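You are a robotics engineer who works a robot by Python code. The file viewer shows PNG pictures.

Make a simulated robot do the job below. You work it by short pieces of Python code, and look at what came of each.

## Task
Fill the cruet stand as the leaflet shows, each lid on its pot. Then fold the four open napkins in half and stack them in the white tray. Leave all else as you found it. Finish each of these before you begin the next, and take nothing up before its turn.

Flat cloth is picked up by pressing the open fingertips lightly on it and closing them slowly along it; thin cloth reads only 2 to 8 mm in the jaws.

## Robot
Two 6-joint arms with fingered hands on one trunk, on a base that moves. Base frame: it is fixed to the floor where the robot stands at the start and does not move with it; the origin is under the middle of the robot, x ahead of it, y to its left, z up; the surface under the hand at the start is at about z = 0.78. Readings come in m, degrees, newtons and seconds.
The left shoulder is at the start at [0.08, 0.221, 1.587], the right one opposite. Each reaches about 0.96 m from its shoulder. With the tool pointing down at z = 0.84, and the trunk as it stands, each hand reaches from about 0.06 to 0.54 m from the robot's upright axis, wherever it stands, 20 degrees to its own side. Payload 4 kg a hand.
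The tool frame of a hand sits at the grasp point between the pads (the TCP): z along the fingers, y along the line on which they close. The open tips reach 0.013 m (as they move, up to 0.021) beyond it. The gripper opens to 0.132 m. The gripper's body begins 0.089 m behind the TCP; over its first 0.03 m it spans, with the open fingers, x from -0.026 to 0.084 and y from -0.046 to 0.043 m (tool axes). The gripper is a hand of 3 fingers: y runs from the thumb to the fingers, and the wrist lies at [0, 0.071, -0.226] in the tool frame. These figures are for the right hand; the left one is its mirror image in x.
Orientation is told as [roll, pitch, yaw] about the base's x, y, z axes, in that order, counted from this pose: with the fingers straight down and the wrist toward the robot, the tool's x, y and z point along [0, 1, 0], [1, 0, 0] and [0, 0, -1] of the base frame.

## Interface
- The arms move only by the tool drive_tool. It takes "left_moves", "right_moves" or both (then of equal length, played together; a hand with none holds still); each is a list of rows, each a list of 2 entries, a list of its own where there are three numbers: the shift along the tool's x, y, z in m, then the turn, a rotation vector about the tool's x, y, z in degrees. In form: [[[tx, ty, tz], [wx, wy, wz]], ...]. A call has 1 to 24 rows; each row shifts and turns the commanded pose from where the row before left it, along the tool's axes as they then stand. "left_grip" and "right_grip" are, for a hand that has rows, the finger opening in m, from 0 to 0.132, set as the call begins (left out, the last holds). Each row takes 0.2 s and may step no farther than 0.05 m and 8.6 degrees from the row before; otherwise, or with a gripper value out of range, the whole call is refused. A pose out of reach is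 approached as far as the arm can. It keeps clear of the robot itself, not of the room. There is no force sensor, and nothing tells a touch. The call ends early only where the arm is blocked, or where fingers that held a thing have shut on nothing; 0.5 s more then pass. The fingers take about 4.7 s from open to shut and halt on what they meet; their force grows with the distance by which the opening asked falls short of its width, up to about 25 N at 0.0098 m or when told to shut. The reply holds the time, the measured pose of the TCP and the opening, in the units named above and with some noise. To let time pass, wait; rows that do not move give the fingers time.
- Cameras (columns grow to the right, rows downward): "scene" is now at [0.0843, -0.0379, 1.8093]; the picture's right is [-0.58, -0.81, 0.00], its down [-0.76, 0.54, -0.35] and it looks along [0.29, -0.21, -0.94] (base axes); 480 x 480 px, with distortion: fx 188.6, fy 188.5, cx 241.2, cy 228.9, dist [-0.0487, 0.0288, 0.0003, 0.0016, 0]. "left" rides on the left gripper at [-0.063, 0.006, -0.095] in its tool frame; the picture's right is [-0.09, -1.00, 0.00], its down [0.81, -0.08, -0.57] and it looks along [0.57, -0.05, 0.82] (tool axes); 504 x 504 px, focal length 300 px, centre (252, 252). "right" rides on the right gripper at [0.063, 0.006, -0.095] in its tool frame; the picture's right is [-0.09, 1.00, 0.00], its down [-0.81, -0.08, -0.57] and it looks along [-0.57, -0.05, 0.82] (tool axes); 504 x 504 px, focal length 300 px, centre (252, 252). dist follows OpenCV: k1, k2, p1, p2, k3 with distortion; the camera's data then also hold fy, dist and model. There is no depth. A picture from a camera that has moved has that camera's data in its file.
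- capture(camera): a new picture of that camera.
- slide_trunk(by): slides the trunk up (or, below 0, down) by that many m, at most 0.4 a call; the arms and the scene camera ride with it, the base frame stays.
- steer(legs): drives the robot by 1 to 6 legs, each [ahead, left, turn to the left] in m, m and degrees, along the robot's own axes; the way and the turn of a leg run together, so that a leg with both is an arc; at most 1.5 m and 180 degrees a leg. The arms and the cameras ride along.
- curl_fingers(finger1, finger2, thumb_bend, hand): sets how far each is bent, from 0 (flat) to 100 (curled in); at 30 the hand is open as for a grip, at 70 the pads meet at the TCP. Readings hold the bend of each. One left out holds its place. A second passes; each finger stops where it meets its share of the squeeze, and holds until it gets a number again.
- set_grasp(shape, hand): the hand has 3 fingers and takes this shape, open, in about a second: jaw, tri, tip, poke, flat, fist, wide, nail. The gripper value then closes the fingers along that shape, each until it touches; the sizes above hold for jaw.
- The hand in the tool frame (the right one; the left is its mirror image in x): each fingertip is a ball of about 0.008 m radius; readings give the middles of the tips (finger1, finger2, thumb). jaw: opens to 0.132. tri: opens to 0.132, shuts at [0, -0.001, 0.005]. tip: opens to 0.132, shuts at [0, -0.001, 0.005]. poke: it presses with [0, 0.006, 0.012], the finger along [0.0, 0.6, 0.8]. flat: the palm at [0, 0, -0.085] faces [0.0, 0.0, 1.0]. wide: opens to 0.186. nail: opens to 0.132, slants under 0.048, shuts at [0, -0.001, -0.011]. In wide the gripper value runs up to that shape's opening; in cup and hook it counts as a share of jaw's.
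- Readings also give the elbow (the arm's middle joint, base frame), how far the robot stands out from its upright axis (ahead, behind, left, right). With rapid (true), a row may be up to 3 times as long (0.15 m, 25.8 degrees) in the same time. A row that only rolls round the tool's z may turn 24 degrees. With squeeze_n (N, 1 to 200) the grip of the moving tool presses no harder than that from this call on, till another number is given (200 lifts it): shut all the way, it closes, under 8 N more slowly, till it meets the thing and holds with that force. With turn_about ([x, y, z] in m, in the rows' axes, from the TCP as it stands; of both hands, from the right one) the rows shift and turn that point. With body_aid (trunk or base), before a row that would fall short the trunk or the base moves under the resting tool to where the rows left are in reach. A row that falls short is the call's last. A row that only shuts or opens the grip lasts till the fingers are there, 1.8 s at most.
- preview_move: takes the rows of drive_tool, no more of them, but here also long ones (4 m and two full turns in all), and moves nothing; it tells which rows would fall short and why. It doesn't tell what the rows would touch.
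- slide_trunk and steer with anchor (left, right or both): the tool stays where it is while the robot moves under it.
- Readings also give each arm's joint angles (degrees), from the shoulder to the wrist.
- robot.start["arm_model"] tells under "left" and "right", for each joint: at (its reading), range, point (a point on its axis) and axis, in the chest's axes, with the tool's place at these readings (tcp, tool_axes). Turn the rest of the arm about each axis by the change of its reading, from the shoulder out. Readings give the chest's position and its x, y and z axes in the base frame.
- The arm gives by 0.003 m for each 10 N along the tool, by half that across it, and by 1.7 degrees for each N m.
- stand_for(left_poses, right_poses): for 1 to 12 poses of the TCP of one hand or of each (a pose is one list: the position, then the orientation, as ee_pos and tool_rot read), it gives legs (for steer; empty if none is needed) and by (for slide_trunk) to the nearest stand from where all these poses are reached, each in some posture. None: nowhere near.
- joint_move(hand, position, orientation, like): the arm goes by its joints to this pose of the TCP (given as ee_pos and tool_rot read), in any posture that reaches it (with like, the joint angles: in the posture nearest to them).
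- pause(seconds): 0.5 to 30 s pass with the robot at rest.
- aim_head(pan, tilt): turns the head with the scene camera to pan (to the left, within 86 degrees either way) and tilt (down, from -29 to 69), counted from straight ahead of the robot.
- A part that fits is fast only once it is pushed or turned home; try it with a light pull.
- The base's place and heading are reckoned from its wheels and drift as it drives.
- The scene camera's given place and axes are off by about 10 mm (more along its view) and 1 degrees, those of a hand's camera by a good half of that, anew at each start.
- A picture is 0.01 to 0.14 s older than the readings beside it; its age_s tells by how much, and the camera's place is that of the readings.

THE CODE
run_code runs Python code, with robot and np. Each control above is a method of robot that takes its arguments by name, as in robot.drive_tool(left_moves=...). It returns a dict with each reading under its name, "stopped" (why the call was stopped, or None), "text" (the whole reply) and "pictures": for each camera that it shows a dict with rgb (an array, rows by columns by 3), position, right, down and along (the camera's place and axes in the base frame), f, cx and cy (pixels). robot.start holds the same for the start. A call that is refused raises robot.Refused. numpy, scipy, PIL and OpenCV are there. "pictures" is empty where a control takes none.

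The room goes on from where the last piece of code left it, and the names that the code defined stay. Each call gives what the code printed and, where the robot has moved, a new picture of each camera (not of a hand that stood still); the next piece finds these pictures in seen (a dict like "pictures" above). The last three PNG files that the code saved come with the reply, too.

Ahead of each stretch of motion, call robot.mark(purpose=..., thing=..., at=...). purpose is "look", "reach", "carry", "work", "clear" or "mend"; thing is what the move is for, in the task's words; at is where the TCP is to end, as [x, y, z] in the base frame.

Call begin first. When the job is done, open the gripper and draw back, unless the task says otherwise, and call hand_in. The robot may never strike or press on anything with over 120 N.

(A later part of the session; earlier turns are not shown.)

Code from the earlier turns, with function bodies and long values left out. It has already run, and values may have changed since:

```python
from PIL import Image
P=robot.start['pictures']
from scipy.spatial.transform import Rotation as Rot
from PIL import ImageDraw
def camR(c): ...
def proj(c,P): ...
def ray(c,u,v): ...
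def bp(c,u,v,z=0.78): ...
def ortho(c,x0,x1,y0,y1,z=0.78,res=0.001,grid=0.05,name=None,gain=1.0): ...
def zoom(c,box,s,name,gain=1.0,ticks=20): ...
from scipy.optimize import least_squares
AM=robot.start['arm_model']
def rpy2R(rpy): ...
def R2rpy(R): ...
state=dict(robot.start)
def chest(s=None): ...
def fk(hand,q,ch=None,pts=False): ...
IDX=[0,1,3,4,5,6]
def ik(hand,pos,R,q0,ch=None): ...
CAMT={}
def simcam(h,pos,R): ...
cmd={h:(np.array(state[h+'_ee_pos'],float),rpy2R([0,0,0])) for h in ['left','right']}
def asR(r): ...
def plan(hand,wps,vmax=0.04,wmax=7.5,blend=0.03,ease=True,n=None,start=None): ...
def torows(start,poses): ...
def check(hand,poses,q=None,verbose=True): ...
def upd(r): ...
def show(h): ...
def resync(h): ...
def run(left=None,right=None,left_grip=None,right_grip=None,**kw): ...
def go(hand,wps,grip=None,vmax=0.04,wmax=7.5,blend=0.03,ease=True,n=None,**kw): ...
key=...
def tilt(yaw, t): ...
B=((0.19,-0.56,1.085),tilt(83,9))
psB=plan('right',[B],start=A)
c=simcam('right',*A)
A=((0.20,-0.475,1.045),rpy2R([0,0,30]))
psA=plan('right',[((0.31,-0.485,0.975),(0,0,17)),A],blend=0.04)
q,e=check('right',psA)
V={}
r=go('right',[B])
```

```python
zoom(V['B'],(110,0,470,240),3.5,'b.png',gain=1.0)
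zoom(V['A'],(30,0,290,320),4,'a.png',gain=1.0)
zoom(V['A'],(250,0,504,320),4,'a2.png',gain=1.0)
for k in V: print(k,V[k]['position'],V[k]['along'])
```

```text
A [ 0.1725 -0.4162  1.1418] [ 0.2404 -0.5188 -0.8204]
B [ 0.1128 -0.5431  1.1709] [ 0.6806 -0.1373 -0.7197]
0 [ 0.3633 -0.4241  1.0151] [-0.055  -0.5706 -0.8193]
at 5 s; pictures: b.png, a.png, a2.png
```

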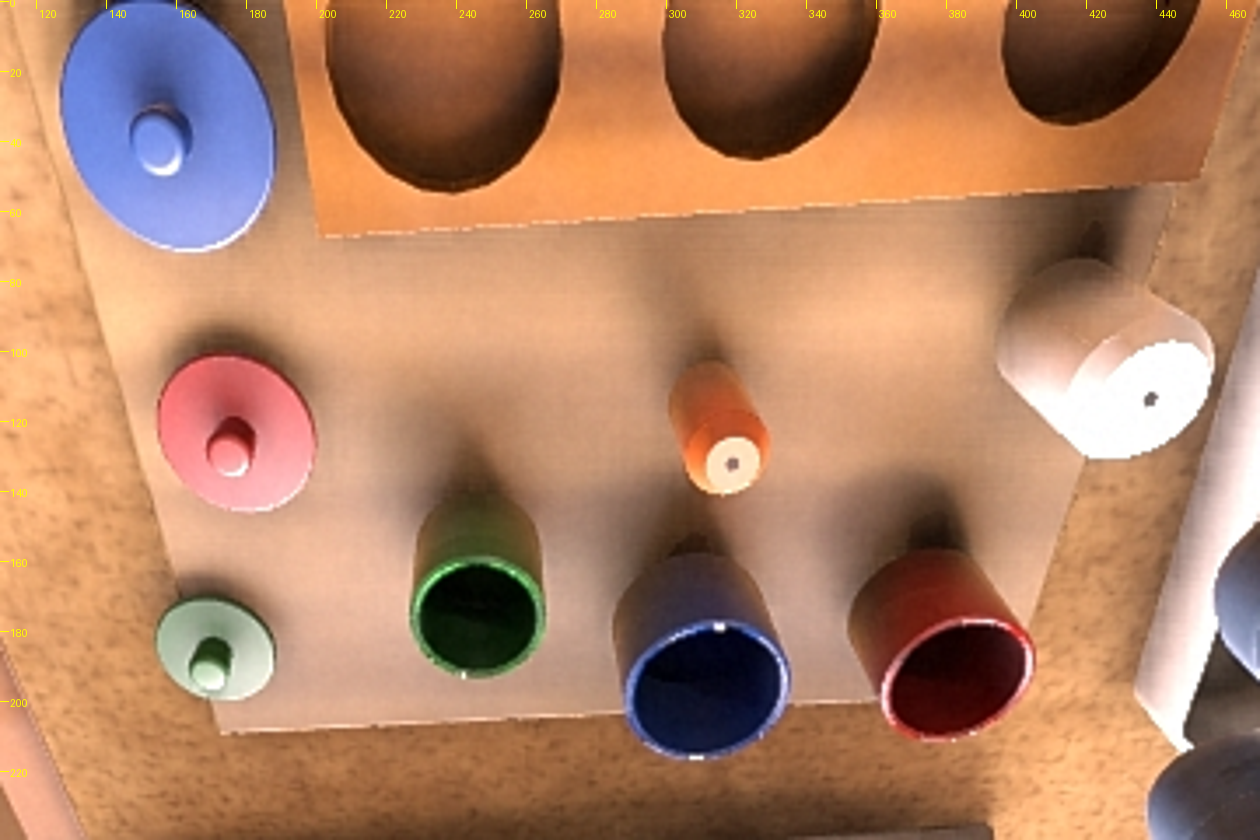

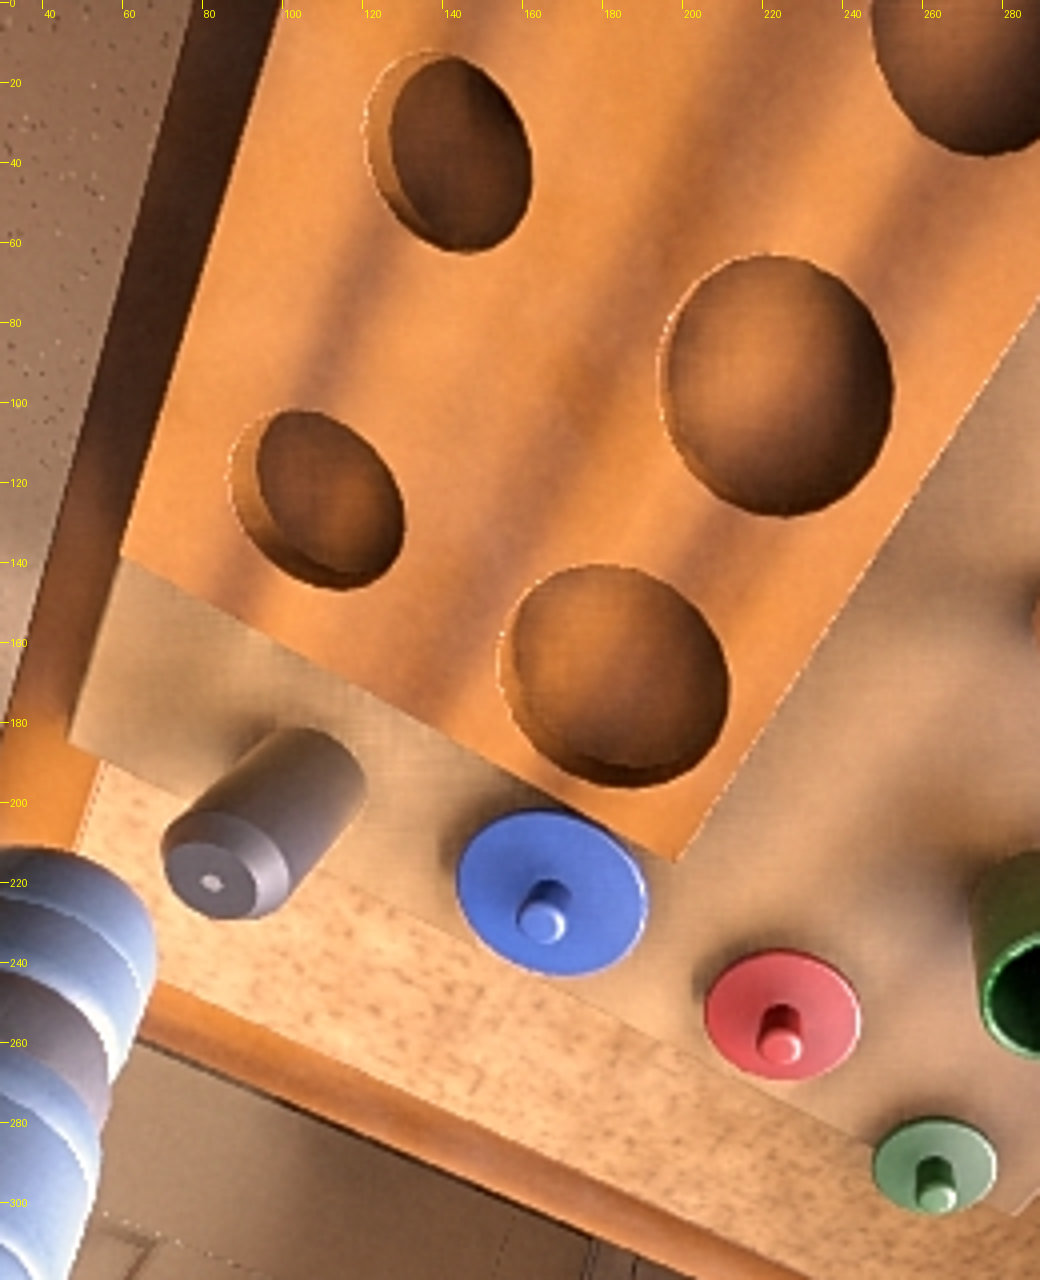

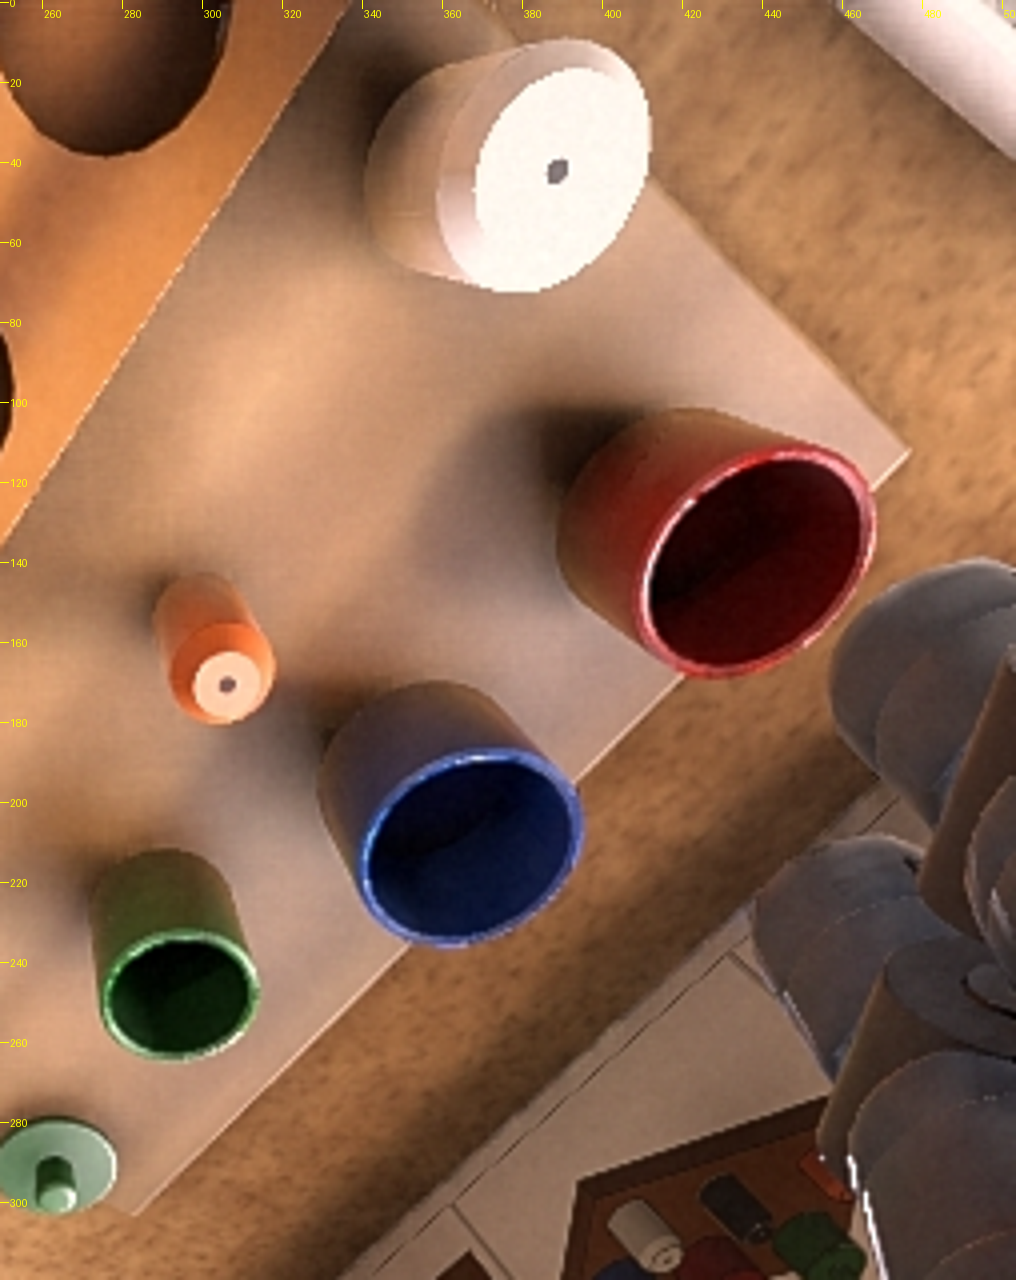

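```python
zoom(V['0'],(30,120,370,400),3.5,'b.png',gain=1.0)
zoom(V['0'],(190,0,350,90),4,'a.png',gain=1.0)
```

```text
at 5 s; pictures: b.png, a.png
```

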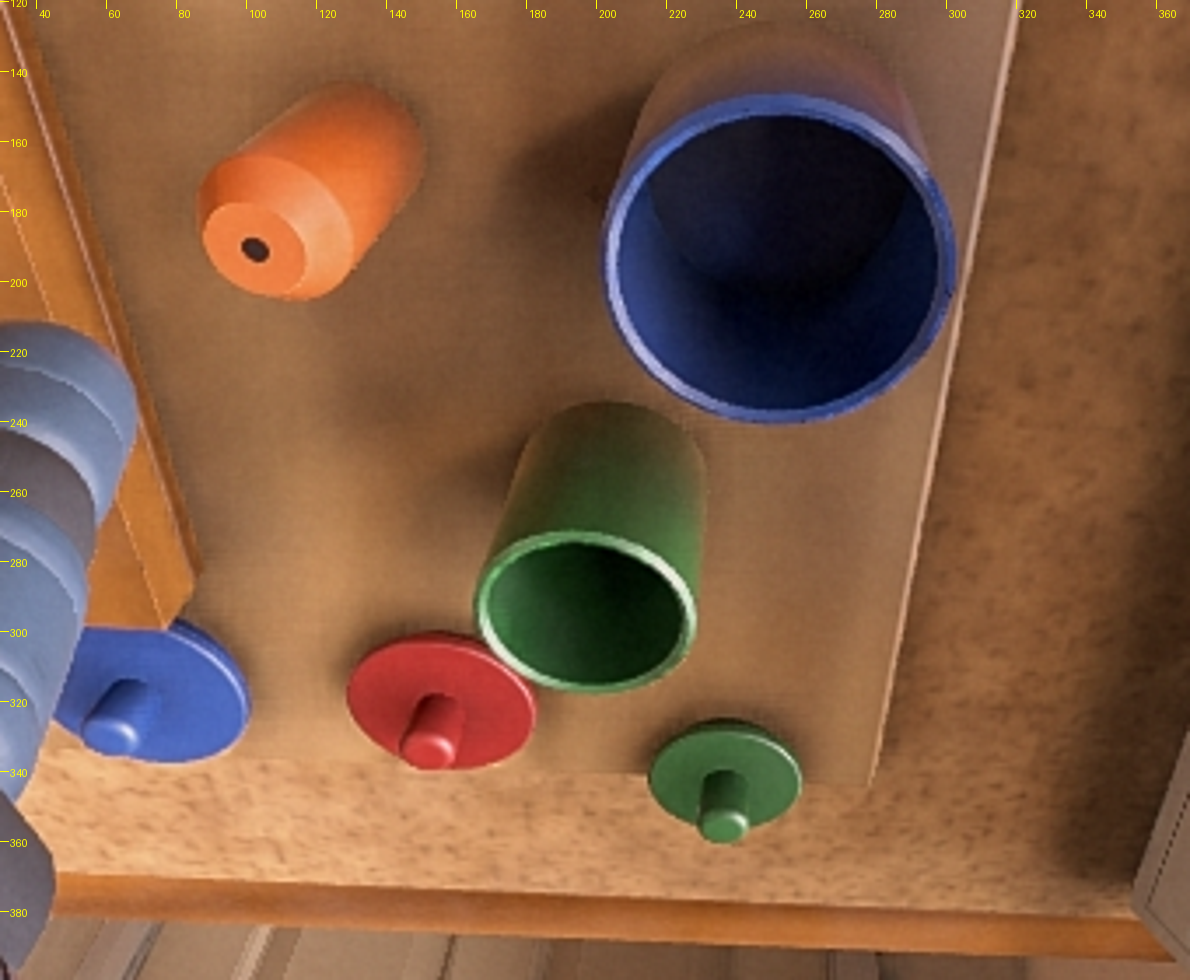

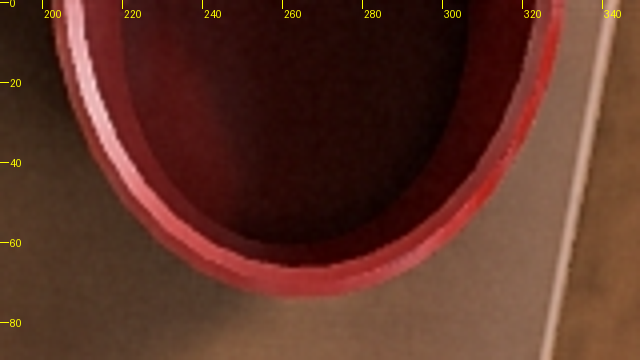

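```python
def cz(box,s,pts): return [(box[0]+x/s,box[1]+y/s) for x,y in pts]
PT={}  # name -> list of (view,u,v)
CI={}  # name -> list of (view,u,v)
def addp(view,box,s,d):
    for k,p in d.items(): PT.setdefault(k,[]).append((view,)+cz(box,s,[p])[0])
def addc(view,box,s,d):
    for k,ps in d.items():
        for u in cz(box,s,ps): CI.setdefault(k,[]).append((view,)+u)
addp('B',(110,0),3.5,dict(odot=(732,464),wdot=(1151,399),matFR=(220,733),stFR=(318,237),kb=(157,148),kr=(228,455),kg=(208,671)))
addc('B',(110,0),3.5,dict(potB=[(624,700),(791,678),(718,619),(697,759)],potR=[(880,697),(1036,660),(975,617),(937,741)],potG=[(412,615),(546,613),(478,555),(475,679)],
  lidB=[(61,110),(276,145),(190,252),(150,0)],lidR=[(157,420),(317,440),(225,354),(248,511)],lidG=[(156,640),(276,655),(208,597),(225,701)],
  hB=[(326,40),(563,45),(450,194)],hR=[(663,50),(880,10),(752,160)],hG=[(1002,55),(1070,126),(1188,10)]))
addp('A',(30,0),4,dict(stFR=(676,863),matFR=(1017,1216),kb=(540,922),kr=(780,1045),kg=(936,1196)))
addc('A',(30,0),4,dict(hW=[(300,409),(228,480),(406,515),(338,591)],hK=[(435,50),(364,125),(533,175),(466,255)],hR=[(770,253),(658,370),(894,392),(782,518)],hB=[(602,563),(497,660),(731,685),(630,788)],hG=[(872,20),(985,157)],
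  lidB=[(543,809),(457,885),(649,902),(562,976)],lidR=[(782,950),(705,1015),(861,1015),(783,1080)],lidG=[(936,1117),(873,1168),(997,1165)]))
addp('A',(250,0),4,dict(wdot=(558,171),odot=(227,685)))
addc('A',(250,0),4,dict(potR=[(790,444),(635,612),(877,520),(718,679)],potB=[(490,748),(358,872),(583,820),(447,947)],potG=[(185,928),(100,998),(261,990),(175,1061)],hG=[(230,15)]))
addp('0',(30,120),3.5,dict(odot=(255,250),matFR=(872,787),stFR=(165,629),kb=(110,735),kr=(427,750),kg=(722,826)))
addc('0',(30,120),3.5,dict(potB=[(780,93),(602,258),(957,258),(780,424)],potG=[(580,530),(475,605),(697,620),(595,693)],lidR=[(347,690),(537,712),(455,770),(430,638)],lidG=[(648,780),(802,782),(725,724)],lidB=[(250,710),(170,763)]))
addc('0',(190,0),4,dict(potR=[(53,10),(565,10),(305,297),(130,210),(500,200)]))
MOUNT={'right':np.zeros(6),'left':np.zeros(6)}
def corr(c,m,e=None):
    if e is not None: m=m+e
    R=camR(c); A=Rot.from_rotvec(np.radians(m[3:])).as_matrix().T@R
    d=dict(c); d['position']=np.array(c['position'])+R.T@(m[:3]/1000); d['right'],d['down'],d['along']=A
    return d
def rays(c,uv):
    uv=np.atleast_2d(uv); d=np.c_[(uv[:,0]-c['cx'])/c['f'],(uv[:,1]-c['cy'])/c['f'],np.ones(len(uv))]
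    return d@np.array([c['right'],c['down'],c['along']])
def cres(c,uv,cir):
    x,y,z,r=cir; d=rays(c,uv); p=c['position']; t=(z-p[2])/d[:,2]; Q=p+d*t[:,None]
    v=Q[:,:2]-[x,y]; n=np.linalg.norm(v,axis=1); F=np.c_[[x,y]+v/n[:,None]*r,np.full(len(n),z)]
    T=np.c_[-v[:,1]/n,v[:,0]/n,0*n]
    a=proj(c,F); b=proj(c,F+T*1e-4)-a; b/=np.linalg.norm(b,axis=1)[:,None]
    return (uv[:,0]-a[:,0])*b[:,1]-(uv[:,1]-a[:,1])*b[:,0]
def tri(obs,cams):
    A=np.zeros((3,3));b=np.zeros(3)
    for v,u,w in obs:
        d=rays(cams[v],[(u,w)])[0]; d/=np.linalg.norm(d); M=np.eye(3)-np.outer(d,d); A+=M; b+=M@cams[v]['position']
    return np.linalg.solve(A,b)
def fitc(obs,cams,z0=0.82,zfix=None):
    Q=np.array([bp(cams[v],u,w,z0) for v,u,w in obs]); x0=[*Q[:,:2].mean(0),z0,0.025]
    vs=sorted(set(o[0] for o in obs))
    def f(x):
        r=[cres(cams[v],np.array([o[1:] for o in obs if o[0]==v]),x) for v in vs]
        return np.r_[np.concatenate(r),(x[2]-(z0 if zfix is None else zfix))*(1 if zfix is None else 1e5)]
    r=least_squares(f,x0,x_scale=0.001); return r.x,np.sqrt(np.mean(r.fun**2))
def BA(views,PT,CI,hand='right',same=(),sp=0.5,sr=0.08,extra=None,verbose=True,pw=0.5,cw=0.5):
    vs=list(views); cams={v:corr(V[v],MOUNT[hand]) for v in vs}
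    pn=[k for k in PT if len([o for o in PT[k] if o[0] in vs])>1]; cn=[k for k in CI if len([o for o in CI[k] if o[0] in vs])>2]
    x0=np.r_[MOUNT[hand],np.zeros(6*len(vs)),np.concatenate([tri([o for o in PT[k] if o[0] in vs],cams)*1000 for k in pn]+[[]]),np.concatenate([fitc([o for o in CI[k] if o[0] in vs],cams)[0]*1000 for k in cn]+[[]])]
    CO={k:{v:np.array([o[1:] for o in CI[k] if o[0]==v]) for v in vs if any(o[0]==v for o in CI[k])} for k in cn}
    def un(x):
        i=6+6*len(vs); cams={v:corr(V[v],x[:6],x[6+6*j:12+6*j]) for j,v in enumerate(vs)}
        pts={k:x[i+3*j:i+3*j+3]/1000 for j,k in enumerate(pn)}; i+=3*len(pn)
        cs={k:x[i+4*j:i+4*j+4]/1000 for j,k in enumerate(cn)}
        return cams,pts,cs
    def f(x):
        cams,pts,cs=un(x); r=[x[:3]/4,x[3:6]/0.45,(x[6:6+6*len(vs)].reshape(-1,6)/[sp,sp,sp,sr,sr,sr]).ravel()]
        for k in pn:
            for v,u,w in PT[k]:
                if v in vs: r.append((proj(cams[v],pts[k])[0]-[u,w])/(pw*(2 if k[0]=='k' else 1)))
        for k in cn:
            for v,uv in CO[k].items(): r.append(cres(cams[v],uv,cs[k])/cw/max(1,np.sqrt(len(uv)/6)))
        for g in same:
            zz=np.array([(cs[k] if k in cs else pts[k])[2] for k in g if k in cs or k in pts]); r.append((zz-zz.mean())/0.0002)
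        if extra: r.append(extra(x[:6],cams,pts,cs))
        return np.concatenate(r)
    s=least_squares(f,x0,loss='soft_l1',f_scale=2); cams,pts,cs=un(s.x)
    sd=np.sqrt(np.diag(np.linalg.pinv(s.jac.T@s.jac)))
    if verbose:
        print('rms',np.sqrt(np.mean(s.fun**2)).round(2),'mount',s.x[:6].round(2),'sd',sd[:6].round(2)); print(s.x[6:6+6*len(vs)].reshape(-1,6).round(2))
        for k in pts: print(k,pts[k])
        for k in cs: print(k,cs[k])
    return s.x[:6],cams,pts,cs
m,cams,pts,cs=BA(['0','A','B'],PT,CI,same=[['hB','hR','hG','hW','hK','stFR']])
```

```text
rms 0.62 mount [-1.17 10.04  9.96  0.05  0.16 -0.08] sd [1.56 4.89 5.42 0.19 0.25 0.28]
[[-0.04  0.09  0.17  0.03 -0.    0.  ]
 [-0.   -0.19 -0.07 -0.   -0.   -0.01]
 [ 0.02  0.2  -0.   -0.03  0.01  0.01]]
odot [ 0.27   -0.4994  0.8532]
wdot [ 0.2707 -0.3854  0.8679]
matFR [ 0.3657 -0.7147  0.798 ]
stFR [ 0.1915 -0.6081  0.8215]
kb [ 0.1612 -0.6439  0.8226]
kr [ 0.2447 -0.6574  0.8223]
kg [ 0.321  -0.6968  0.8227]
potB [ 0.3543 -0.5129  0.8498  0.0298]
potR [ 0.3684 -0.4242  0.8509  0.0267]
potG [ 0.3069 -0.587   0.8498  0.0233]
lidB [ 0.1612 -0.6438  0.8069  0.0298]
lidR [ 0.2449 -0.657   0.807   0.0267]
lidG [ 0.3215 -0.6965  0.8061  0.0234]
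hB [ 0.1587 -0.5623  0.8215  0.0312]
hR [ 0.1721 -0.4785  0.8215  0.028 ]
hG [ 0.1862 -0.3952  0.8215  0.0241]
hW [ 0.0777 -0.5495  0.8215  0.0214]
hK [ 0.0911 -0.4656  0.8215  0.0179]
at 5 s; pictures: none, as the robot has not moved
```

```python
def draw(c,circles=(),points=(),box=(0,0,504,504),s=2,name='d.png',gain=1.0,balls=(),lines=()):
    im=zoom(c,box,s,name,gain,ticks=20 if s>2.5 else 50); d=ImageDraw.Draw(im)
    T=lambda uv:[((u-box[0])*s,(v-box[1])*s) for u,v in uv]
    a=np.linspace(0,2*np.pi,60)
    for x,y,z,r in circles:
        uv=proj(c,np.c_[x+r*np.cos(a),y+r*np.sin(a),z+0*a])
        for p in T(uv): d.ellipse([p[0]-0.8,p[1]-0.8,p[0]+0.8,p[1]+0.8],fill=(0,255,255))
    for p in points:
        (u,v),=T(proj(c,p)); d.line([(u-5,v),(u+5,v)],fill=(0,255,0)); d.line([(u,v-5),(u,v+5)],fill=(0,255,0))
    for p,r,col in balls:
        p=np.array(p); w=p-c['position']; w/=np.linalg.norm(w); e1=np.cross(w,[0.3,0.5,0.1]); e1/=np.linalg.norm(e1); e2=np.cross(w,e1)
        d.line(T(proj(c,p+r*(np.outer(np.cos(a),e1)+np.outer(np.sin(a),e2)))),fill=col)
    for l in lines: d.line(T(proj(c,l)),fill=(0,255,255))
    im.save(name); return im
def toolcam(h,rgb,m=np.zeros(6)):
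    c=simcam(h,np.zeros(3),np.eye(3)); c['rgb']=rgb; return corr(c,m)
CAMT['right']=(np.array([0.0633,0.006,-0.095]),CAMT['right'][1])
ft=state['right_fingertips']
ims=[]
for mm in [np.zeros(6),m]:
    c=toolcam('right',V['B']['rgb'],mm); print(c['position'])
    a=draw(c,balls=[(p,0.008,(0,255,0)) for p in ft],box=(0,120,104,340),s=3); b=draw(c,balls=[(p,0.008,(0,255,0)) for p in ft],box=(400,120,504,340),s=3)
    ims+= [np.array(a),np.array(b)]
Image.fromarray(np.hstack(ims)).save('d.png')
```

```text
[ 0.0633  0.006  -0.095 ]
[ 0.0495  0.0035 -0.0926]
at 5 s; pictures: d.png
```

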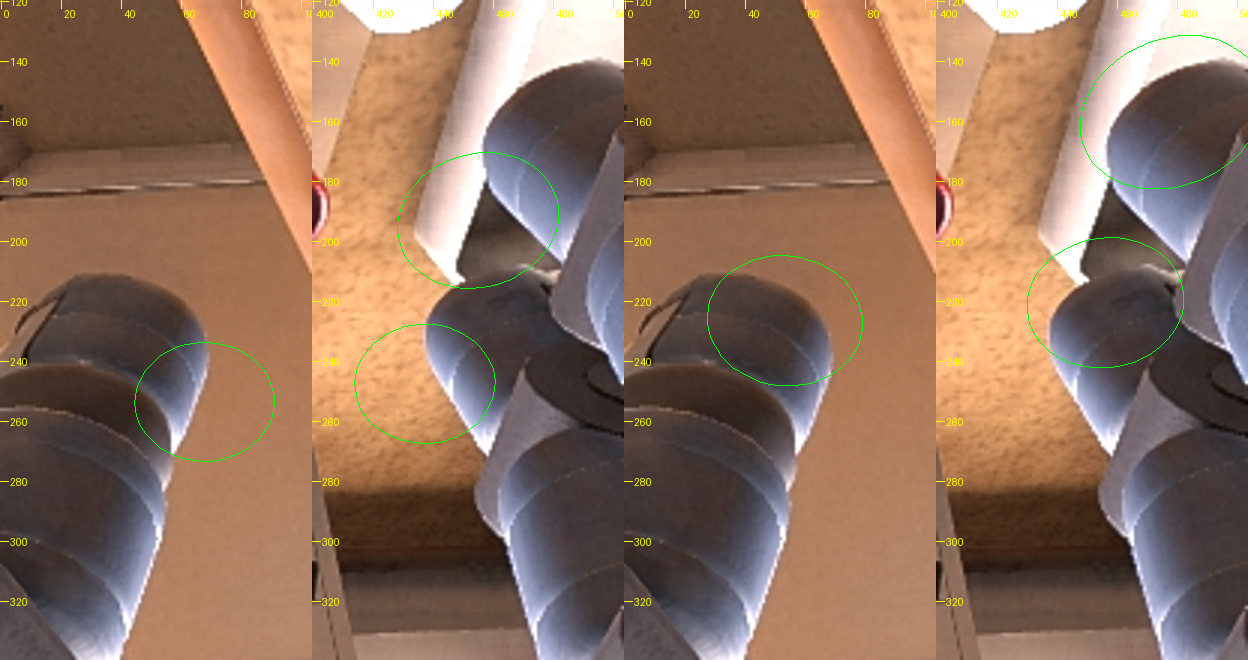

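```python
SIL=[(2,[(35,211.3),(53.3,215.3),(65,225),(69.7,237.3),(68.3,245)]),(0,[(494.7,139.7),(477.7,143.3),(463.7,153.3),(457,168.3),(459.3,180)]),(1,[(462.7,209.3),(446,215.7),(438,230),(439.3,239.3)])]
ft0=np.array([[0.012,0.074,0.005],[-0.012,0.074,0.005],[0,-0.0745,0.004]])
def tipres(m,*a,sig=0.0015):
    c=toolcam('right',None,m); r=[]
    for i,uv in SIL:
        d=rays(c,np.array(uv)); d/=np.linalg.norm(d,axis=1)[:,None]
        r+=list(np.linalg.norm(np.cross(d,ft0[i]-c['position']),axis=1)-0.008)
    return np.array(r)/sig
m,cams,pts,cs=BA(['0','A','B'],PT,CI,same=[['hB','hR','hG','hW','hK','stFR']],extra=tipres)
print(tipres(m,sig=0.001).round(1), toolcam('right',None,m)['position'])
```

```text
rms 0.61 mount [-0.84  6.19 15.01  0.06  0.2  -0.13] sd [0.86 0.7  0.95 0.17 0.19 0.23]
[[-0.06  0.    0.07  0.04 -0.01 -0.  ]
 [ 0.05 -0.06  0.04 -0.02  0.   -0.01]
 [-0.    0.12 -0.08 -0.01  0.01  0.01]]
odot [ 0.2704 -0.4991  0.847 ]
wdot [ 0.271  -0.3851  0.8615]
matFR [ 0.3664 -0.7142  0.7917]
stFR [ 0.1921 -0.6078  0.8152]
kb [ 0.1618 -0.6437  0.8163]
kr [ 0.2453 -0.6571  0.816 ]
kg [ 0.3217 -0.6963  0.8164]
potB [ 0.3547 -0.5124  0.8435  0.0298]
potR [ 0.3687 -0.4238  0.8446  0.0267]
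potG [ 0.3074 -0.5866  0.8436  0.0233]
lidB [ 0.1618 -0.6436  0.8006  0.0298]
lidR [ 0.2455 -0.6567  0.8007  0.0267]
lidG [ 0.3222 -0.6961  0.7998  0.0234]
hB [ 0.1592 -0.5621  0.8152  0.0312]
hR [ 0.1726 -0.4782  0.8152  0.028 ]
hG [ 0.1865 -0.395   0.8152  0.0241]
hW [ 0.0782 -0.5494  0.8152  0.0214]
hK [ 0.0915 -0.4655  0.8152  0.0179]
[ 1.1  0.2 -0.3 -0.2 -0.1 -0.5 -0.4 -0.2 -0.   0.1 -0.   0.  -0.2 -0.2] [ 0.0497  0.0039 -0.0863]
at 5 s; pictures: none, as the robot has not moved
```

```python
MOUNT['right']=m
print('black',[bp(cams['A'],30+211/4,882/4,z) for z in (0.85,0.855,0.86,0.865)])
places=dict(potB=(0.3547,-0.5124),potR=(0.3687,-0.4238),potG=(0.3074,-0.5866),hB=(0.159,-0.562),hR=(0.1726,-0.478),hG=(0.1865,-0.395),lidB=(0.162,-0.644),lidR=(0.2455,-0.657),lidG=(0.322,-0.696),white=(0.271,-0.385),orange=(0.27,-0.499),black=(0.075,-0.63),hW=(0.078,-0.549),hK=(0.0915,-0.4655),hO=(0.105,-0.382))
for k,xy in places.items():
    for z in (0.83,0.93):
        q=np.array([50,0,0,80,-30,-100,-80.]); o=[]
        for yaw in (0,15,30,45,60,80,100):
            q,e=ik('right',np.array([*xy,z]),rpy2R([0,0,yaw]),q); o.append('%d:%s(%d,%d)'%(yaw,'ok' if e<1 else 'X',q[5],q[6]))
        print(k,z,' '.join(o))
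```

```text
black [array([ 0.0798, -0.6455,  0.85  ]), array([ 0.0815, -0.6416,  0.855 ]), array([ 0.0832, -0.6378,  0.86  ]), array([ 0.085, -0.634,  0.865])]
potB 0.83 0:ok(-94,-34) 15:ok(-90,-46) 30:ok(-84,-57) 45:ok(-77,-68) 60:ok(-69,-80) 80:ok(-56,-96) 100:ok(-42,-118)
potB 0.93 0:ok(-114,-44) 15:ok(-108,-57) 30:ok(-100,-69) 45:ok(-92,-81) 60:ok(-83,-92) 80:ok(-70,-110) 100:ok(-57,-131)
potR 0.83 0:ok(-101,-27) 15:ok(-97,-38) 30:ok(-92,-49) 45:ok(-86,-60) 60:ok(-78,-71) 80:ok(-65,-86) 100:ok(-51,-104)
potR 0.93 0:X(-114,-34) 15:ok(-114,-47) 30:ok(-108,-60) 45:ok(-100,-71) 60:ok(-91,-83) 80:ok(-78,-98) 100:ok(-65,-116)
potG 0.83 0:ok(-86,-41) 15:ok(-82,-52) 30:ok(-76,-64) 45:ok(-69,-76) 60:ok(-60,-88) 80:ok(-47,-107) 100:ok(-35,-134)
potG 0.93 0:ok(-107,-53) 15:ok(-101,-66) 30:ok(-93,-78) 45:ok(-84,-89) 60:ok(-74,-102) 80:ok(-62,-121) 100:ok(-51,-146)
hB 0.83 0:ok(-87,-58) 15:ok(-79,-69) 30:ok(-71,-80) 45:ok(-61,-92) 60:ok(-50,-106) 80:ok(-37,-131) 100:ok(-29,-171)
hB 0.93 0:ok(-102,-69) 15:ok(-93,-80) 30:ok(-84,-92) 45:ok(-74,-104) 60:ok(-64,-118) 80:ok(-52,-142) 100:X(-46,-171)
hR 0.83 0:ok(-93,-52) 15:ok(-85,-62) 30:ok(-77,-72) 45:ok(-67,-83) 60:ok(-56,-95) 80:ok(-41,-117) 100:ok(-29,-154)
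hR 0.93 0:ok(-107,-62) 15:ok(-99,-73) 30:ok(-90,-83) 45:ok(-79,-95) 60:ok(-69,-107) 80:ok(-54,-129) 100:ok(-44,-160)
hG 0.83 0:ok(-98,-41) 15:ok(-92,-51) 30:ok(-85,-60) 45:ok(-76,-70) 60:ok(-66,-80) 80:ok(-51,-96) 100:ok(-34,-121)
hG 0.93 0:ok(-113,-49) 15:ok(-106,-60) 30:ok(-98,-70) 45:ok(-88,-80) 60:ok(-78,-91) 80:ok(-62,-108) 100:ok(-46,-134)
lidB 0.83 0:ok(-80,-57) 15:ok(-74,-69) 30:ok(-65,-81) 45:ok(-56,-93) 60:ok(-46,-108) 80:ok(-34,-136) 100:X(-28,-171)
lidB 0.93 0:ok(-98,-70) 15:ok(-89,-82) 30:ok(-80,-94) 45:ok(-71,-107) 60:ok(-61,-122) 80:ok(-51,-147) 100:X(-46,-171)
lidR 0.83 0:X(-73,-43) 15:X(-63,-47) 30:X(-56,-55) 45:X(-48,-62) 60:X(-39,-69) 80:X(-25,-80) 100:X(-9,-96)
lidR 0.93 0:ok(-100,-61) 15:ok(-93,-74) 30:ok(-84,-86) 45:ok(-75,-98) 60:ok(-66,-112) 80:ok(-55,-134) 100:ok(-47,-162)
lidG 0.83 0:X(-74,-41) 15:X(-68,-50) 30:X(-61,-58) 45:X(-52,-67) 60:X(-43,-76) 80:X(-27,-80) 100:X(-13,-95)
lidG 0.93 0:ok(-91,-50) 15:ok(-88,-64) 30:ok(-82,-77) 45:ok(-74,-90) 60:ok(-66,-104) 80:ok(-54,-125) 100:ok(-46,-152)
white 0.83 0:ok(-104,-30) 15:ok(-99,-41) 30:ok(-93,-51) 45:ok(-86,-61) 60:ok(-77,-72) 80:ok(-63,-86) 100:ok(-48,-104)
white 0.93 0:X(-114,-38) 15:ok(-114,-50) 30:ok(-107,-61) 45:ok(-99,-72) 60:ok(-90,-82) 80:ok(-76,-97) 100:ok(-61,-116)
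orange 0.83 0:ok(-97,-42) 15:ok(-91,-53) 30:ok(-83,-64) 45:ok(-75,-75) 60:ok(-65,-86) 80:ok(-51,-104) 100:ok(-38,-129)
orange 0.93 0:ok(-113,-52) 15:ok(-106,-64) 30:ok(-98,-75) 45:ok(-88,-87) 60:ok(-78,-98) 80:ok(-65,-116) 100:ok(-52,-140)
black 0.83 0:ok(-77,-67) 15:ok(-69,-79) 30:ok(-59,-91) 45:ok(-49,-105) 60:ok(-40,-123) 80:ok(-30,-158) 100:X(-27,-171)
black 0.93 0:ok(-92,-80) 15:ok(-83,-92) 30:ok(-74,-104) 45:ok(-64,-118) 60:ok(-55,-135) 80:ok(-48,-164) 100:X(-45,-171)
hW 0.83 0:ok(-81,-67) 15:ok(-72,-78) 30:ok(-62,-90) 45:ok(-52,-103) 60:ok(-41,-121) 80:ok(-30,-156) 100:X(-27,-171)
hW 0.93 0:ok(-95,-79) 15:ok(-85,-90) 30:ok(-75,-102) 45:ok(-65,-116) 60:ok(-55,-133) 80:ok(-46,-162) 100:X(-43,-171)
hK 0.83 0:ok(-85,-62) 15:ok(-76,-72) 30:ok(-66,-83) 45:ok(-55,-95) 60:ok(-43,-110) 80:ok(-29,-145) 100:X(-25,-171)
hK 0.93 0:ok(-98,-72) 15:ok(-89,-83) 30:ok(-78,-94) 45:ok(-67,-107) 60:ok(-56,-123) 80:ok(-44,-154) 100:X(-40,-171)
hO 0.83 0:ok(-89,-51) 15:ok(-82,-60) 30:ok(-73,-69) 45:ok(-63,-79) 60:ok(-50,-91) 80:ok(-32,-117) 100:X(-20,-171)
hO 0.93 0:ok(-102,-60) 15:ok(-94,-70) 30:ok(-85,-79) 45:ok(-74,-90) 60:ok(-61,-103) 80:ok(-43,-131) 100:X(-34,-171)
at 5 s; pictures: none, as the robot has not moved
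```

```python
cp,cR=chest()
for dz in (-0.03,-0.05,-0.07):
    print('dz',dz)
    for k in ('lidG','lidR','potR','hG','white','potB'):
        o=[]
        for z in ((0.815,) if k[:3]=='lid' else (0.91,0.935)):
            q=np.array([50,0,0,80,-30,-100,-80.])
            for yaw in (15,30,45,80):
                q,e=ik('right',np.array([*places[k],z]),rpy2R([0,0,yaw]),q,ch=(cp+[0,0,dz],cR)); o.append('%.2f/%d:%s(%d,%d)'%(z,yaw,'ok' if e<1 else 'X',q[3],q[5]))
        print(' ',k,' '.join(o))
```

```text
dz -0.03
  lidG 0.81/15:X(12,-69) 0.81/30:X(12,-62) 0.81/45:X(12,-54) 0.81/80:X(2,-28)
  lidR 0.81/15:ok(36,-77) 0.81/30:ok(44,-70) 0.81/45:ok(50,-62) 0.81/80:ok(60,-41)
  potR 0.91/15:X(83,-114) 0.91/30:ok(86,-109) 0.91/45:ok(89,-102) 0.91/80:ok(96,-80) 0.94/15:X(88,-114) 0.94/30:ok(91,-113) 0.94/45:ok(94,-105) 0.94/80:ok(100,-83)
  hG 0.91/15:ok(108,-107) 0.91/30:ok(109,-99) 0.91/45:ok(111,-90) 0.91/80:ok(114,-63) 0.94/15:ok(112,-111) 0.94/30:ok(114,-102) 0.94/45:ok(116,-93) 0.94/80:ok(119,-66)
  white 0.91/15:X(100,-114) 0.91/30:ok(102,-109) 0.91/45:ok(104,-100) 0.91/80:ok(109,-77) 0.94/15:X(105,-114) 0.94/30:ok(107,-112) 0.94/45:ok(109,-103) 0.94/80:ok(113,-80)
  potB 0.91/15:ok(76,-109) 0.91/30:ok(80,-102) 0.91/45:ok(83,-93) 0.91/80:ok(91,-71) 0.94/15:ok(81,-113) 0.94/30:ok(85,-105) 0.94/45:ok(88,-97) 0.94/80:ok(95,-75)
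dz -0.05
  lidG 0.81/15:X(12,-72) 0.81/30:X(12,-64) 0.81/45:X(2,-52) 0.81/80:X(2,-30)
  lidR 0.81/15:ok(45,-81) 0.81/30:ok(52,-74) 0.81/45:ok(57,-66) 0.81/80:ok(66,-44)
  potR 0.91/15:X(87,-114) 0.91/30:ok(90,-112) 0.91/45:ok(93,-104) 0.91/80:ok(99,-82) 0.94/15:X(91,-114) 0.94/30:X(94,-114) 0.94/45:ok(97,-108) 0.94/80:ok(104,-86)
  hG 0.91/15:ok(111,-110) 0.91/30:ok(113,-102) 0.91/45:ok(115,-92) 0.91/80:ok(118,-66) 0.94/15:ok(116,-113) 0.94/30:ok(117,-105) 0.94/45:ok(119,-95) 0.94/80:ok(123,-69)
  white 0.91/15:X(104,-114) 0.91/30:ok(106,-111) 0.91/45:ok(108,-103) 0.91/80:ok(112,-79) 0.94/15:X(109,-114) 0.94/30:ok(110,-114) 0.94/45:ok(112,-106) 0.94/80:ok(117,-83)
  potB 0.91/15:ok(80,-112) 0.91/30:ok(84,-104) 0.91/45:ok(87,-96) 0.91/80:ok(94,-74) 0.94/15:X(85,-114) 0.94/30:ok(88,-108) 0.94/45:ok(91,-99) 0.94/80:ok(99,-77)
dz -0.07
  lidG 0.81/15:X(12,-74) 0.81/30:X(2,-62) 0.81/45:X(2,-54) 0.81/80:X(2,-32)
  lidR 0.81/15:ok(52,-85) 0.81/30:ok(58,-78) 0.81/45:ok(63,-69) 0.81/80:ok(71,-48)
  potR 0.91/15:X(91,-114) 0.91/30:X(94,-114) 0.91/45:ok(96,-107) 0.91/80:ok(103,-85) 0.94/15:X(95,-114) 0.94/30:X(98,-114) 0.94/45:ok(100,-110) 0.94/80:ok(107,-88)
  hG 0.91/15:ok(115,-113) 0.91/30:ok(117,-104) 0.91/45:ok(118,-95) 0.91/80:ok(122,-68) 0.94/15:X(119,-114) 0.94/30:ok(121,-107) 0.94/45:ok(123,-98) 0.94/80:ok(126,-71)
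  white 0.91/15:X(108,-114) 0.91/30:ok(109,-114) 0.91/45:ok(111,-105) 0.91/80:ok(116,-82) 0.94/15:X(112,-114) 0.94/30:X(113,-114) 0.94/45:ok(115,-109) 0.94/80:ok(120,-85)
  potB 0.91/15:X(84,-114) 0.91/30:ok(87,-107) 0.91/45:ok(91,-99) 0.91/80:ok(98,-77) 0.94/15:X(88,-114) 0.94/30:ok(91,-110) 0.94/45:ok(95,-102) 0.94/80:ok(102,-80)
at 5 s; pictures: none, as the robot has not moved
```

```python
def ik(hand,pos,R,q0,ch=None):
    rg=np.array(AM[hand]['range'])[IDX].copy(); rg[2,0]=14; ch=ch if ch is not None else chest()
    def f(x):
        q=np.zeros(7); q[IDX]=x
        p,Rr=fk(hand,q,ch)
        return np.r_[(p-pos)*1000,Rot.from_matrix(Rr@R.T).as_rotvec()*300]
    x0=np.clip(np.array(q0,float)[IDX],rg[:,0]+1e-3,rg[:,1]-1e-3)
    r=least_squares(f,x0,bounds=(rg[:,0],rg[:,1]),max_nfev=60)
    if np.linalg.norm(r.fun)>1 and r.x[2]<20:
        x0=r.x.copy(); x0[2]=50; x0[1]=max(x0[1]-20,rg[1,0]+1)
        r2=least_squares(f,x0,bounds=(rg[:,0],rg[:,1]),max_nfev=60)
        if r2.cost<r.cost: r=r2
    q=np.zeros(7); q[IDX]=r.x
    return q,np.linalg.norm(r.fun)
for dz in (0,-0.03,-0.05,-0.07):
    o=[]
    for yaw in (15,30,45,60,80):
        q,e=ik('right',np.array([*places['lidG'],0.818]),rpy2R([0,0,yaw]),[60,20,0,50,-40,-60,-90],ch=(cp+[0,0,dz],cR)); o.append('%d:%.0f(%d,%d)'%(yaw,e,q[3],q[5]))
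    print(dz,' '.join(o))
pv=robot.preview_move(right_moves=torows(cmd['right'],[(np.array([*places['lidG'],0.818]),rpy2R([0,0,45]))]))
print(pv['text'])
```

```text
0 15:46(14,-67) 30:36(14,-60) 45:25(14,-52) 60:15(14,-43) 80:3(14,-30)
-0.03 15:28(14,-70) 30:18(14,-63) 45:6(14,-55) 60:0(25,-49) 80:0(38,-39)
-0.05 15:17(14,-73) 30:6(14,-65) 45:0(27,-61) 60:0(38,-54) 80:0(47,-43)
-0.07 15:6(14,-75) 30:0(27,-72) 45:0(39,-66) 60:0(47,-58) 80:0(53,-47)
right hand would fall short: row 1 (row 1: the arm is stretched; short by 0.021 m and 2.0 degrees; the last pose is in reach with the trunk moved by -0.15 m; with body_aid the robot looks for a place from which the rows are in reach)
right fingertips at the last pose, as now bent (base frame): [[0.364, -0.634, 0.814], [0.381, -0.651, 0.814], [0.267, -0.748, 0.815]]
at 5 s; pictures: scene
```

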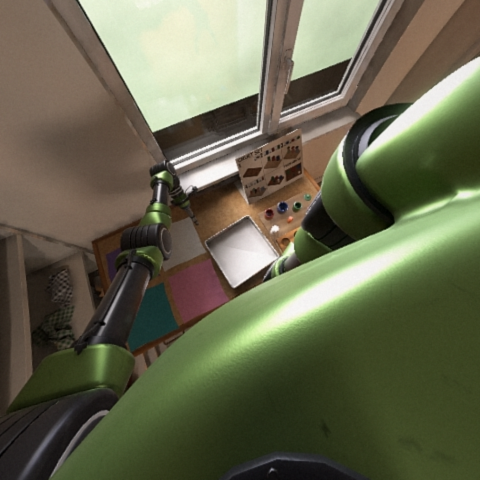

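```python
def snap(name,h='right'):
    r=robot.capture(camera=h); upd(r); c=r['pictures'][h]; c=dict(c)
    c['tcp']=np.array(state[h+'_ee_pos']); c['R']=rpy2R(state[h+'_tool_rot']); c['tips']=np.array(state[h+'_fingertips']); V[name]=c
    return corr(c,MOUNT[h])
def trunk(by,**kw):
    z0=state['chest position'][2]
    r=upd(robot.slide_trunk(by=by,**kw)); dz=state['chest position'][2]-z0
    for h in cmd:
        if kw.get('anchor') not in (h,'both'): cmd[h]=(cmd[h][0]+[0,0,dz],cmd[h][1])
        show(h)
    return r
tgt=(0.3547,-0.5124,0.89)
robot.mark(purpose='reach',thing='blue pot',at=[0.3547,-0.5124,0.84])
r=trunk(-0.05); print(r['text'])
ps=plan('right',[((0.345,-0.515,0.935),(0,0,36)),(tgt,(0,0,30))],blend=0.04); q,e=check('right',ps); assert e<1
run(right=ps,right_grip=0.085)
c=snap('C'); print(state['right_fingertips'])
draw(c,circles=list(cs.values()),points=list(pts.values()),s=2.4,name='d.png')
```

```text
left t 6.3 pos [ 0.5615 -0.0536  0.953 ] rot [0.1, 0.1, 0.0] w 0.1318 dev mm [-1.1  0.2  0.4] deg [ 0.1  0.1 -0. ] q [-26.4, 44.9, 0.0, 31.4, 17.9, -112.2, 27.9]
right t 6.3 pos [ 0.1885 -0.5594  1.0368] rot [-8.9, 0.0, 82.9] w 0.1318 dev mm [-1.5  0.6  2. ] deg [ 0.   0.1 -0.1] q [73.0, -14.3, 0.0, 126.9, -9.2, -72.8, -153.0]
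t: 6.3
left_ee_pos: [0.5615, -0.0536, 0.953]
left_tool_rot: [0.1, 0.1, 0.0]
left_gripper_width: 0.1318
left_shape: jaw
left_bend: [30.0, 30.0, 30.0]
left_fingertips: [[-0.0117, 0.0738, 0.0051], [0.0126, 0.0743, 0.0051], [0.0005, -0.0754, 0.0041]]
left_joint angles: [-26.4, 44.9, 0.0, 31.4, 17.9, -112.2, 27.9]
left_elbow: [0.341, 0.091, 1.298]
right_ee_pos: [0.1885, -0.5594, 1.0368]
right_tool_rot: [-8.9, 0.0, 82.9]
right_gripper_width: 0.1318
right_shape: jaw
right_bend: [30.0, 30.0, 30.0]
right_fingertips: [[0.0118, 0.0744, 0.0055], [-0.0114, 0.0738, 0.0048], [0.0002, -0.0742, 0.0037]]
right_joint angles: [73.0, -14.3, 0.0, 126.9, -9.2, -72.8, -153.0]
right_elbow: [0.064, -0.168, 1.164]
trunk travel left (down, up): [-0.789, 0.051]
robot x, y, heading: [0.004, -0.0027, 0.1]
stands out: [0.7, 0.29, 0.32, 0.65]
chest position: [0.0028, -0.0017, 1.5365]
chest axes: [[1.0, 0.0, -0.0018], [0.0, 1.0, 0.0011], [0.0018, -0.0011, 1.0]]
head pan, tilt: [-35.5, 69.1]
right n 9 err 0.0 jump 13 min [  37.  -14.    0.   80.  -40. -103. -144.] max [ 68.   7.   0. 124. -16. -73. -71.] end [  37.    7.    0.   80.  -37. -102.  -71.]
right t 9.2 pos [ 0.354  -0.5119  0.891 ] rot [0.0, 0.1, 29.9] w 0.0858 dev mm [-0.7  0.5  1. ] deg [-0.   0.1 -0.1] q [37.3, 6.2, 0.0, 81.9, -37.5, -102.7, -70.9]
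[[0.0116, 0.0502, 0.0055], [-0.0115, 0.0502, 0.0049], [-0.0002, -0.0518, 0.0043]]
at 9 s; pictures: scene, right, left, d.png
```

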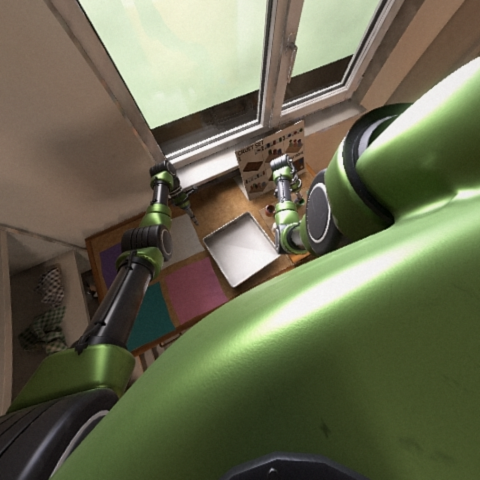

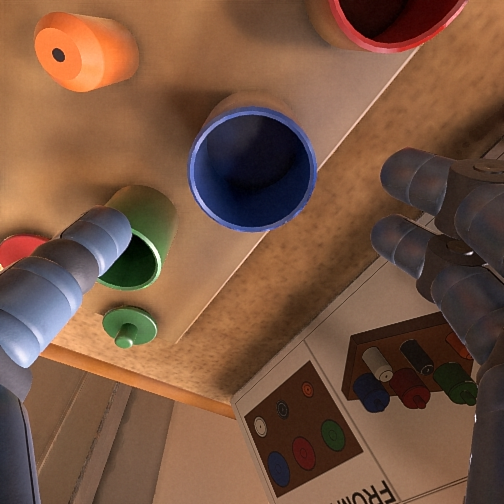

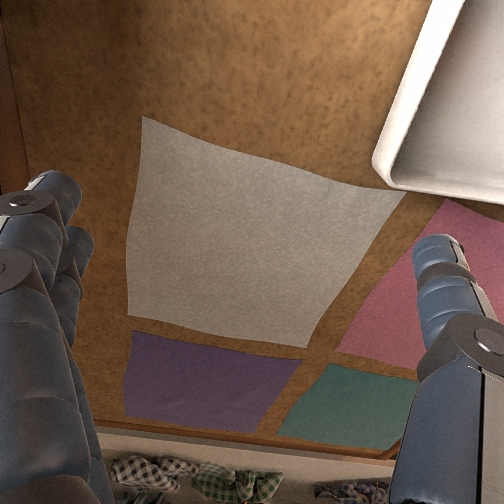

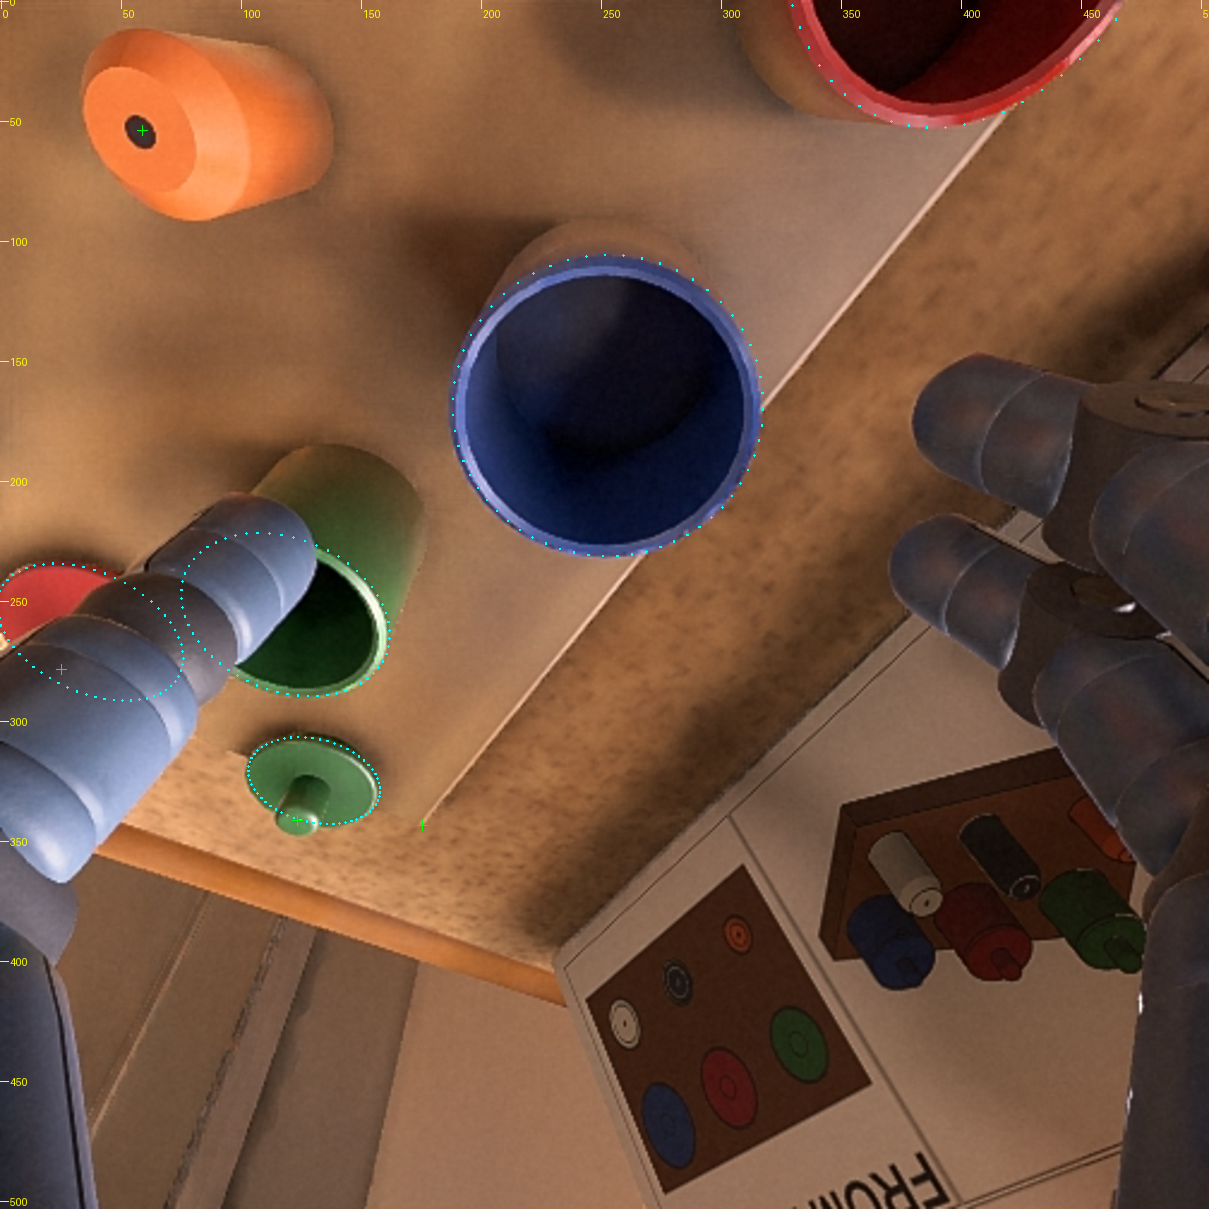

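```python
V['L0']=P['left']; V['L1']=dict(seen['left'])
# hole depth from view A
for z in (0.805,0.802,0.80,0.797,0.794):
    print(z,cres(cams['A'],np.array(cz((30,0),4,[(257,470),(285,545),(340,574)])),[*cs['hW'][:2],z,cs['hW'][3]]).round(1),cres(cams['A'],np.array(cz((30,0),4,[(390,130),(410,200)])),[*cs['hK'][:2],z,cs['hK'][3]]).round(1))
def off(h='right'): return np.array(state[h+'_ee_pos'])-cmd[h][0]
def hold(h,grip,n=1,**kw):
    return run(**{h:[cmd[h]]*n,h+'_grip':grip},**kw)
d=off()
go('right',[(np.array([0.3547,-0.5124,0.8315])-d,None)],vmax=0.025)
r=hold('right',0.0,squeeze_n=12)
print(state['right_fingertips'],state['right_bend'])
c=snap('D')
draw(c,circles=list(cs.values()),points=list(pts.values()),s=2.4,name='d.png')
```

```text
0.805 [2.7 1.  1.2] [2.6 2.4]
0.802 [ 1.4 -0.3  0.2] [1.4 1.4]
0.8 [ 0.6 -1.2 -0.4] [0.6 0.8]
0.797 [-0.7 -2.5 -1.4] [-0.5 -0.1]
0.794 [-2.  -3.8 -2.4] [-1.6 -1. ]
right t 10.4 pos [ 0.3543 -0.5129  0.8317] rot [0.0, 0.2, 29.9] w 0.0858 dev mm [-1.1 -0.   1.2] deg [-0.1  0.2 -0.1] q [37.4, 8.7, 0.0, 68.5, -36.6, -94.0, -64.3]
right t 12.5 pos [ 0.3541 -0.5128  0.8313] rot [0.0, 0.1, 29.9] w 0.0526 dev mm [-1.3  0.1  0.8] deg [-0.   0.1 -0.1] q [37.4, 8.7, 0.0, 68.5, -36.6, -94.0, -64.3]
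[[0.0122, 0.0332, 0.0046], [-0.012, 0.0346, 0.0054], [-0.0004, -0.0358, 0.0045]] [55.0, 54.0, 53.0]
at 13 s; pictures: scene, right, d.png
```

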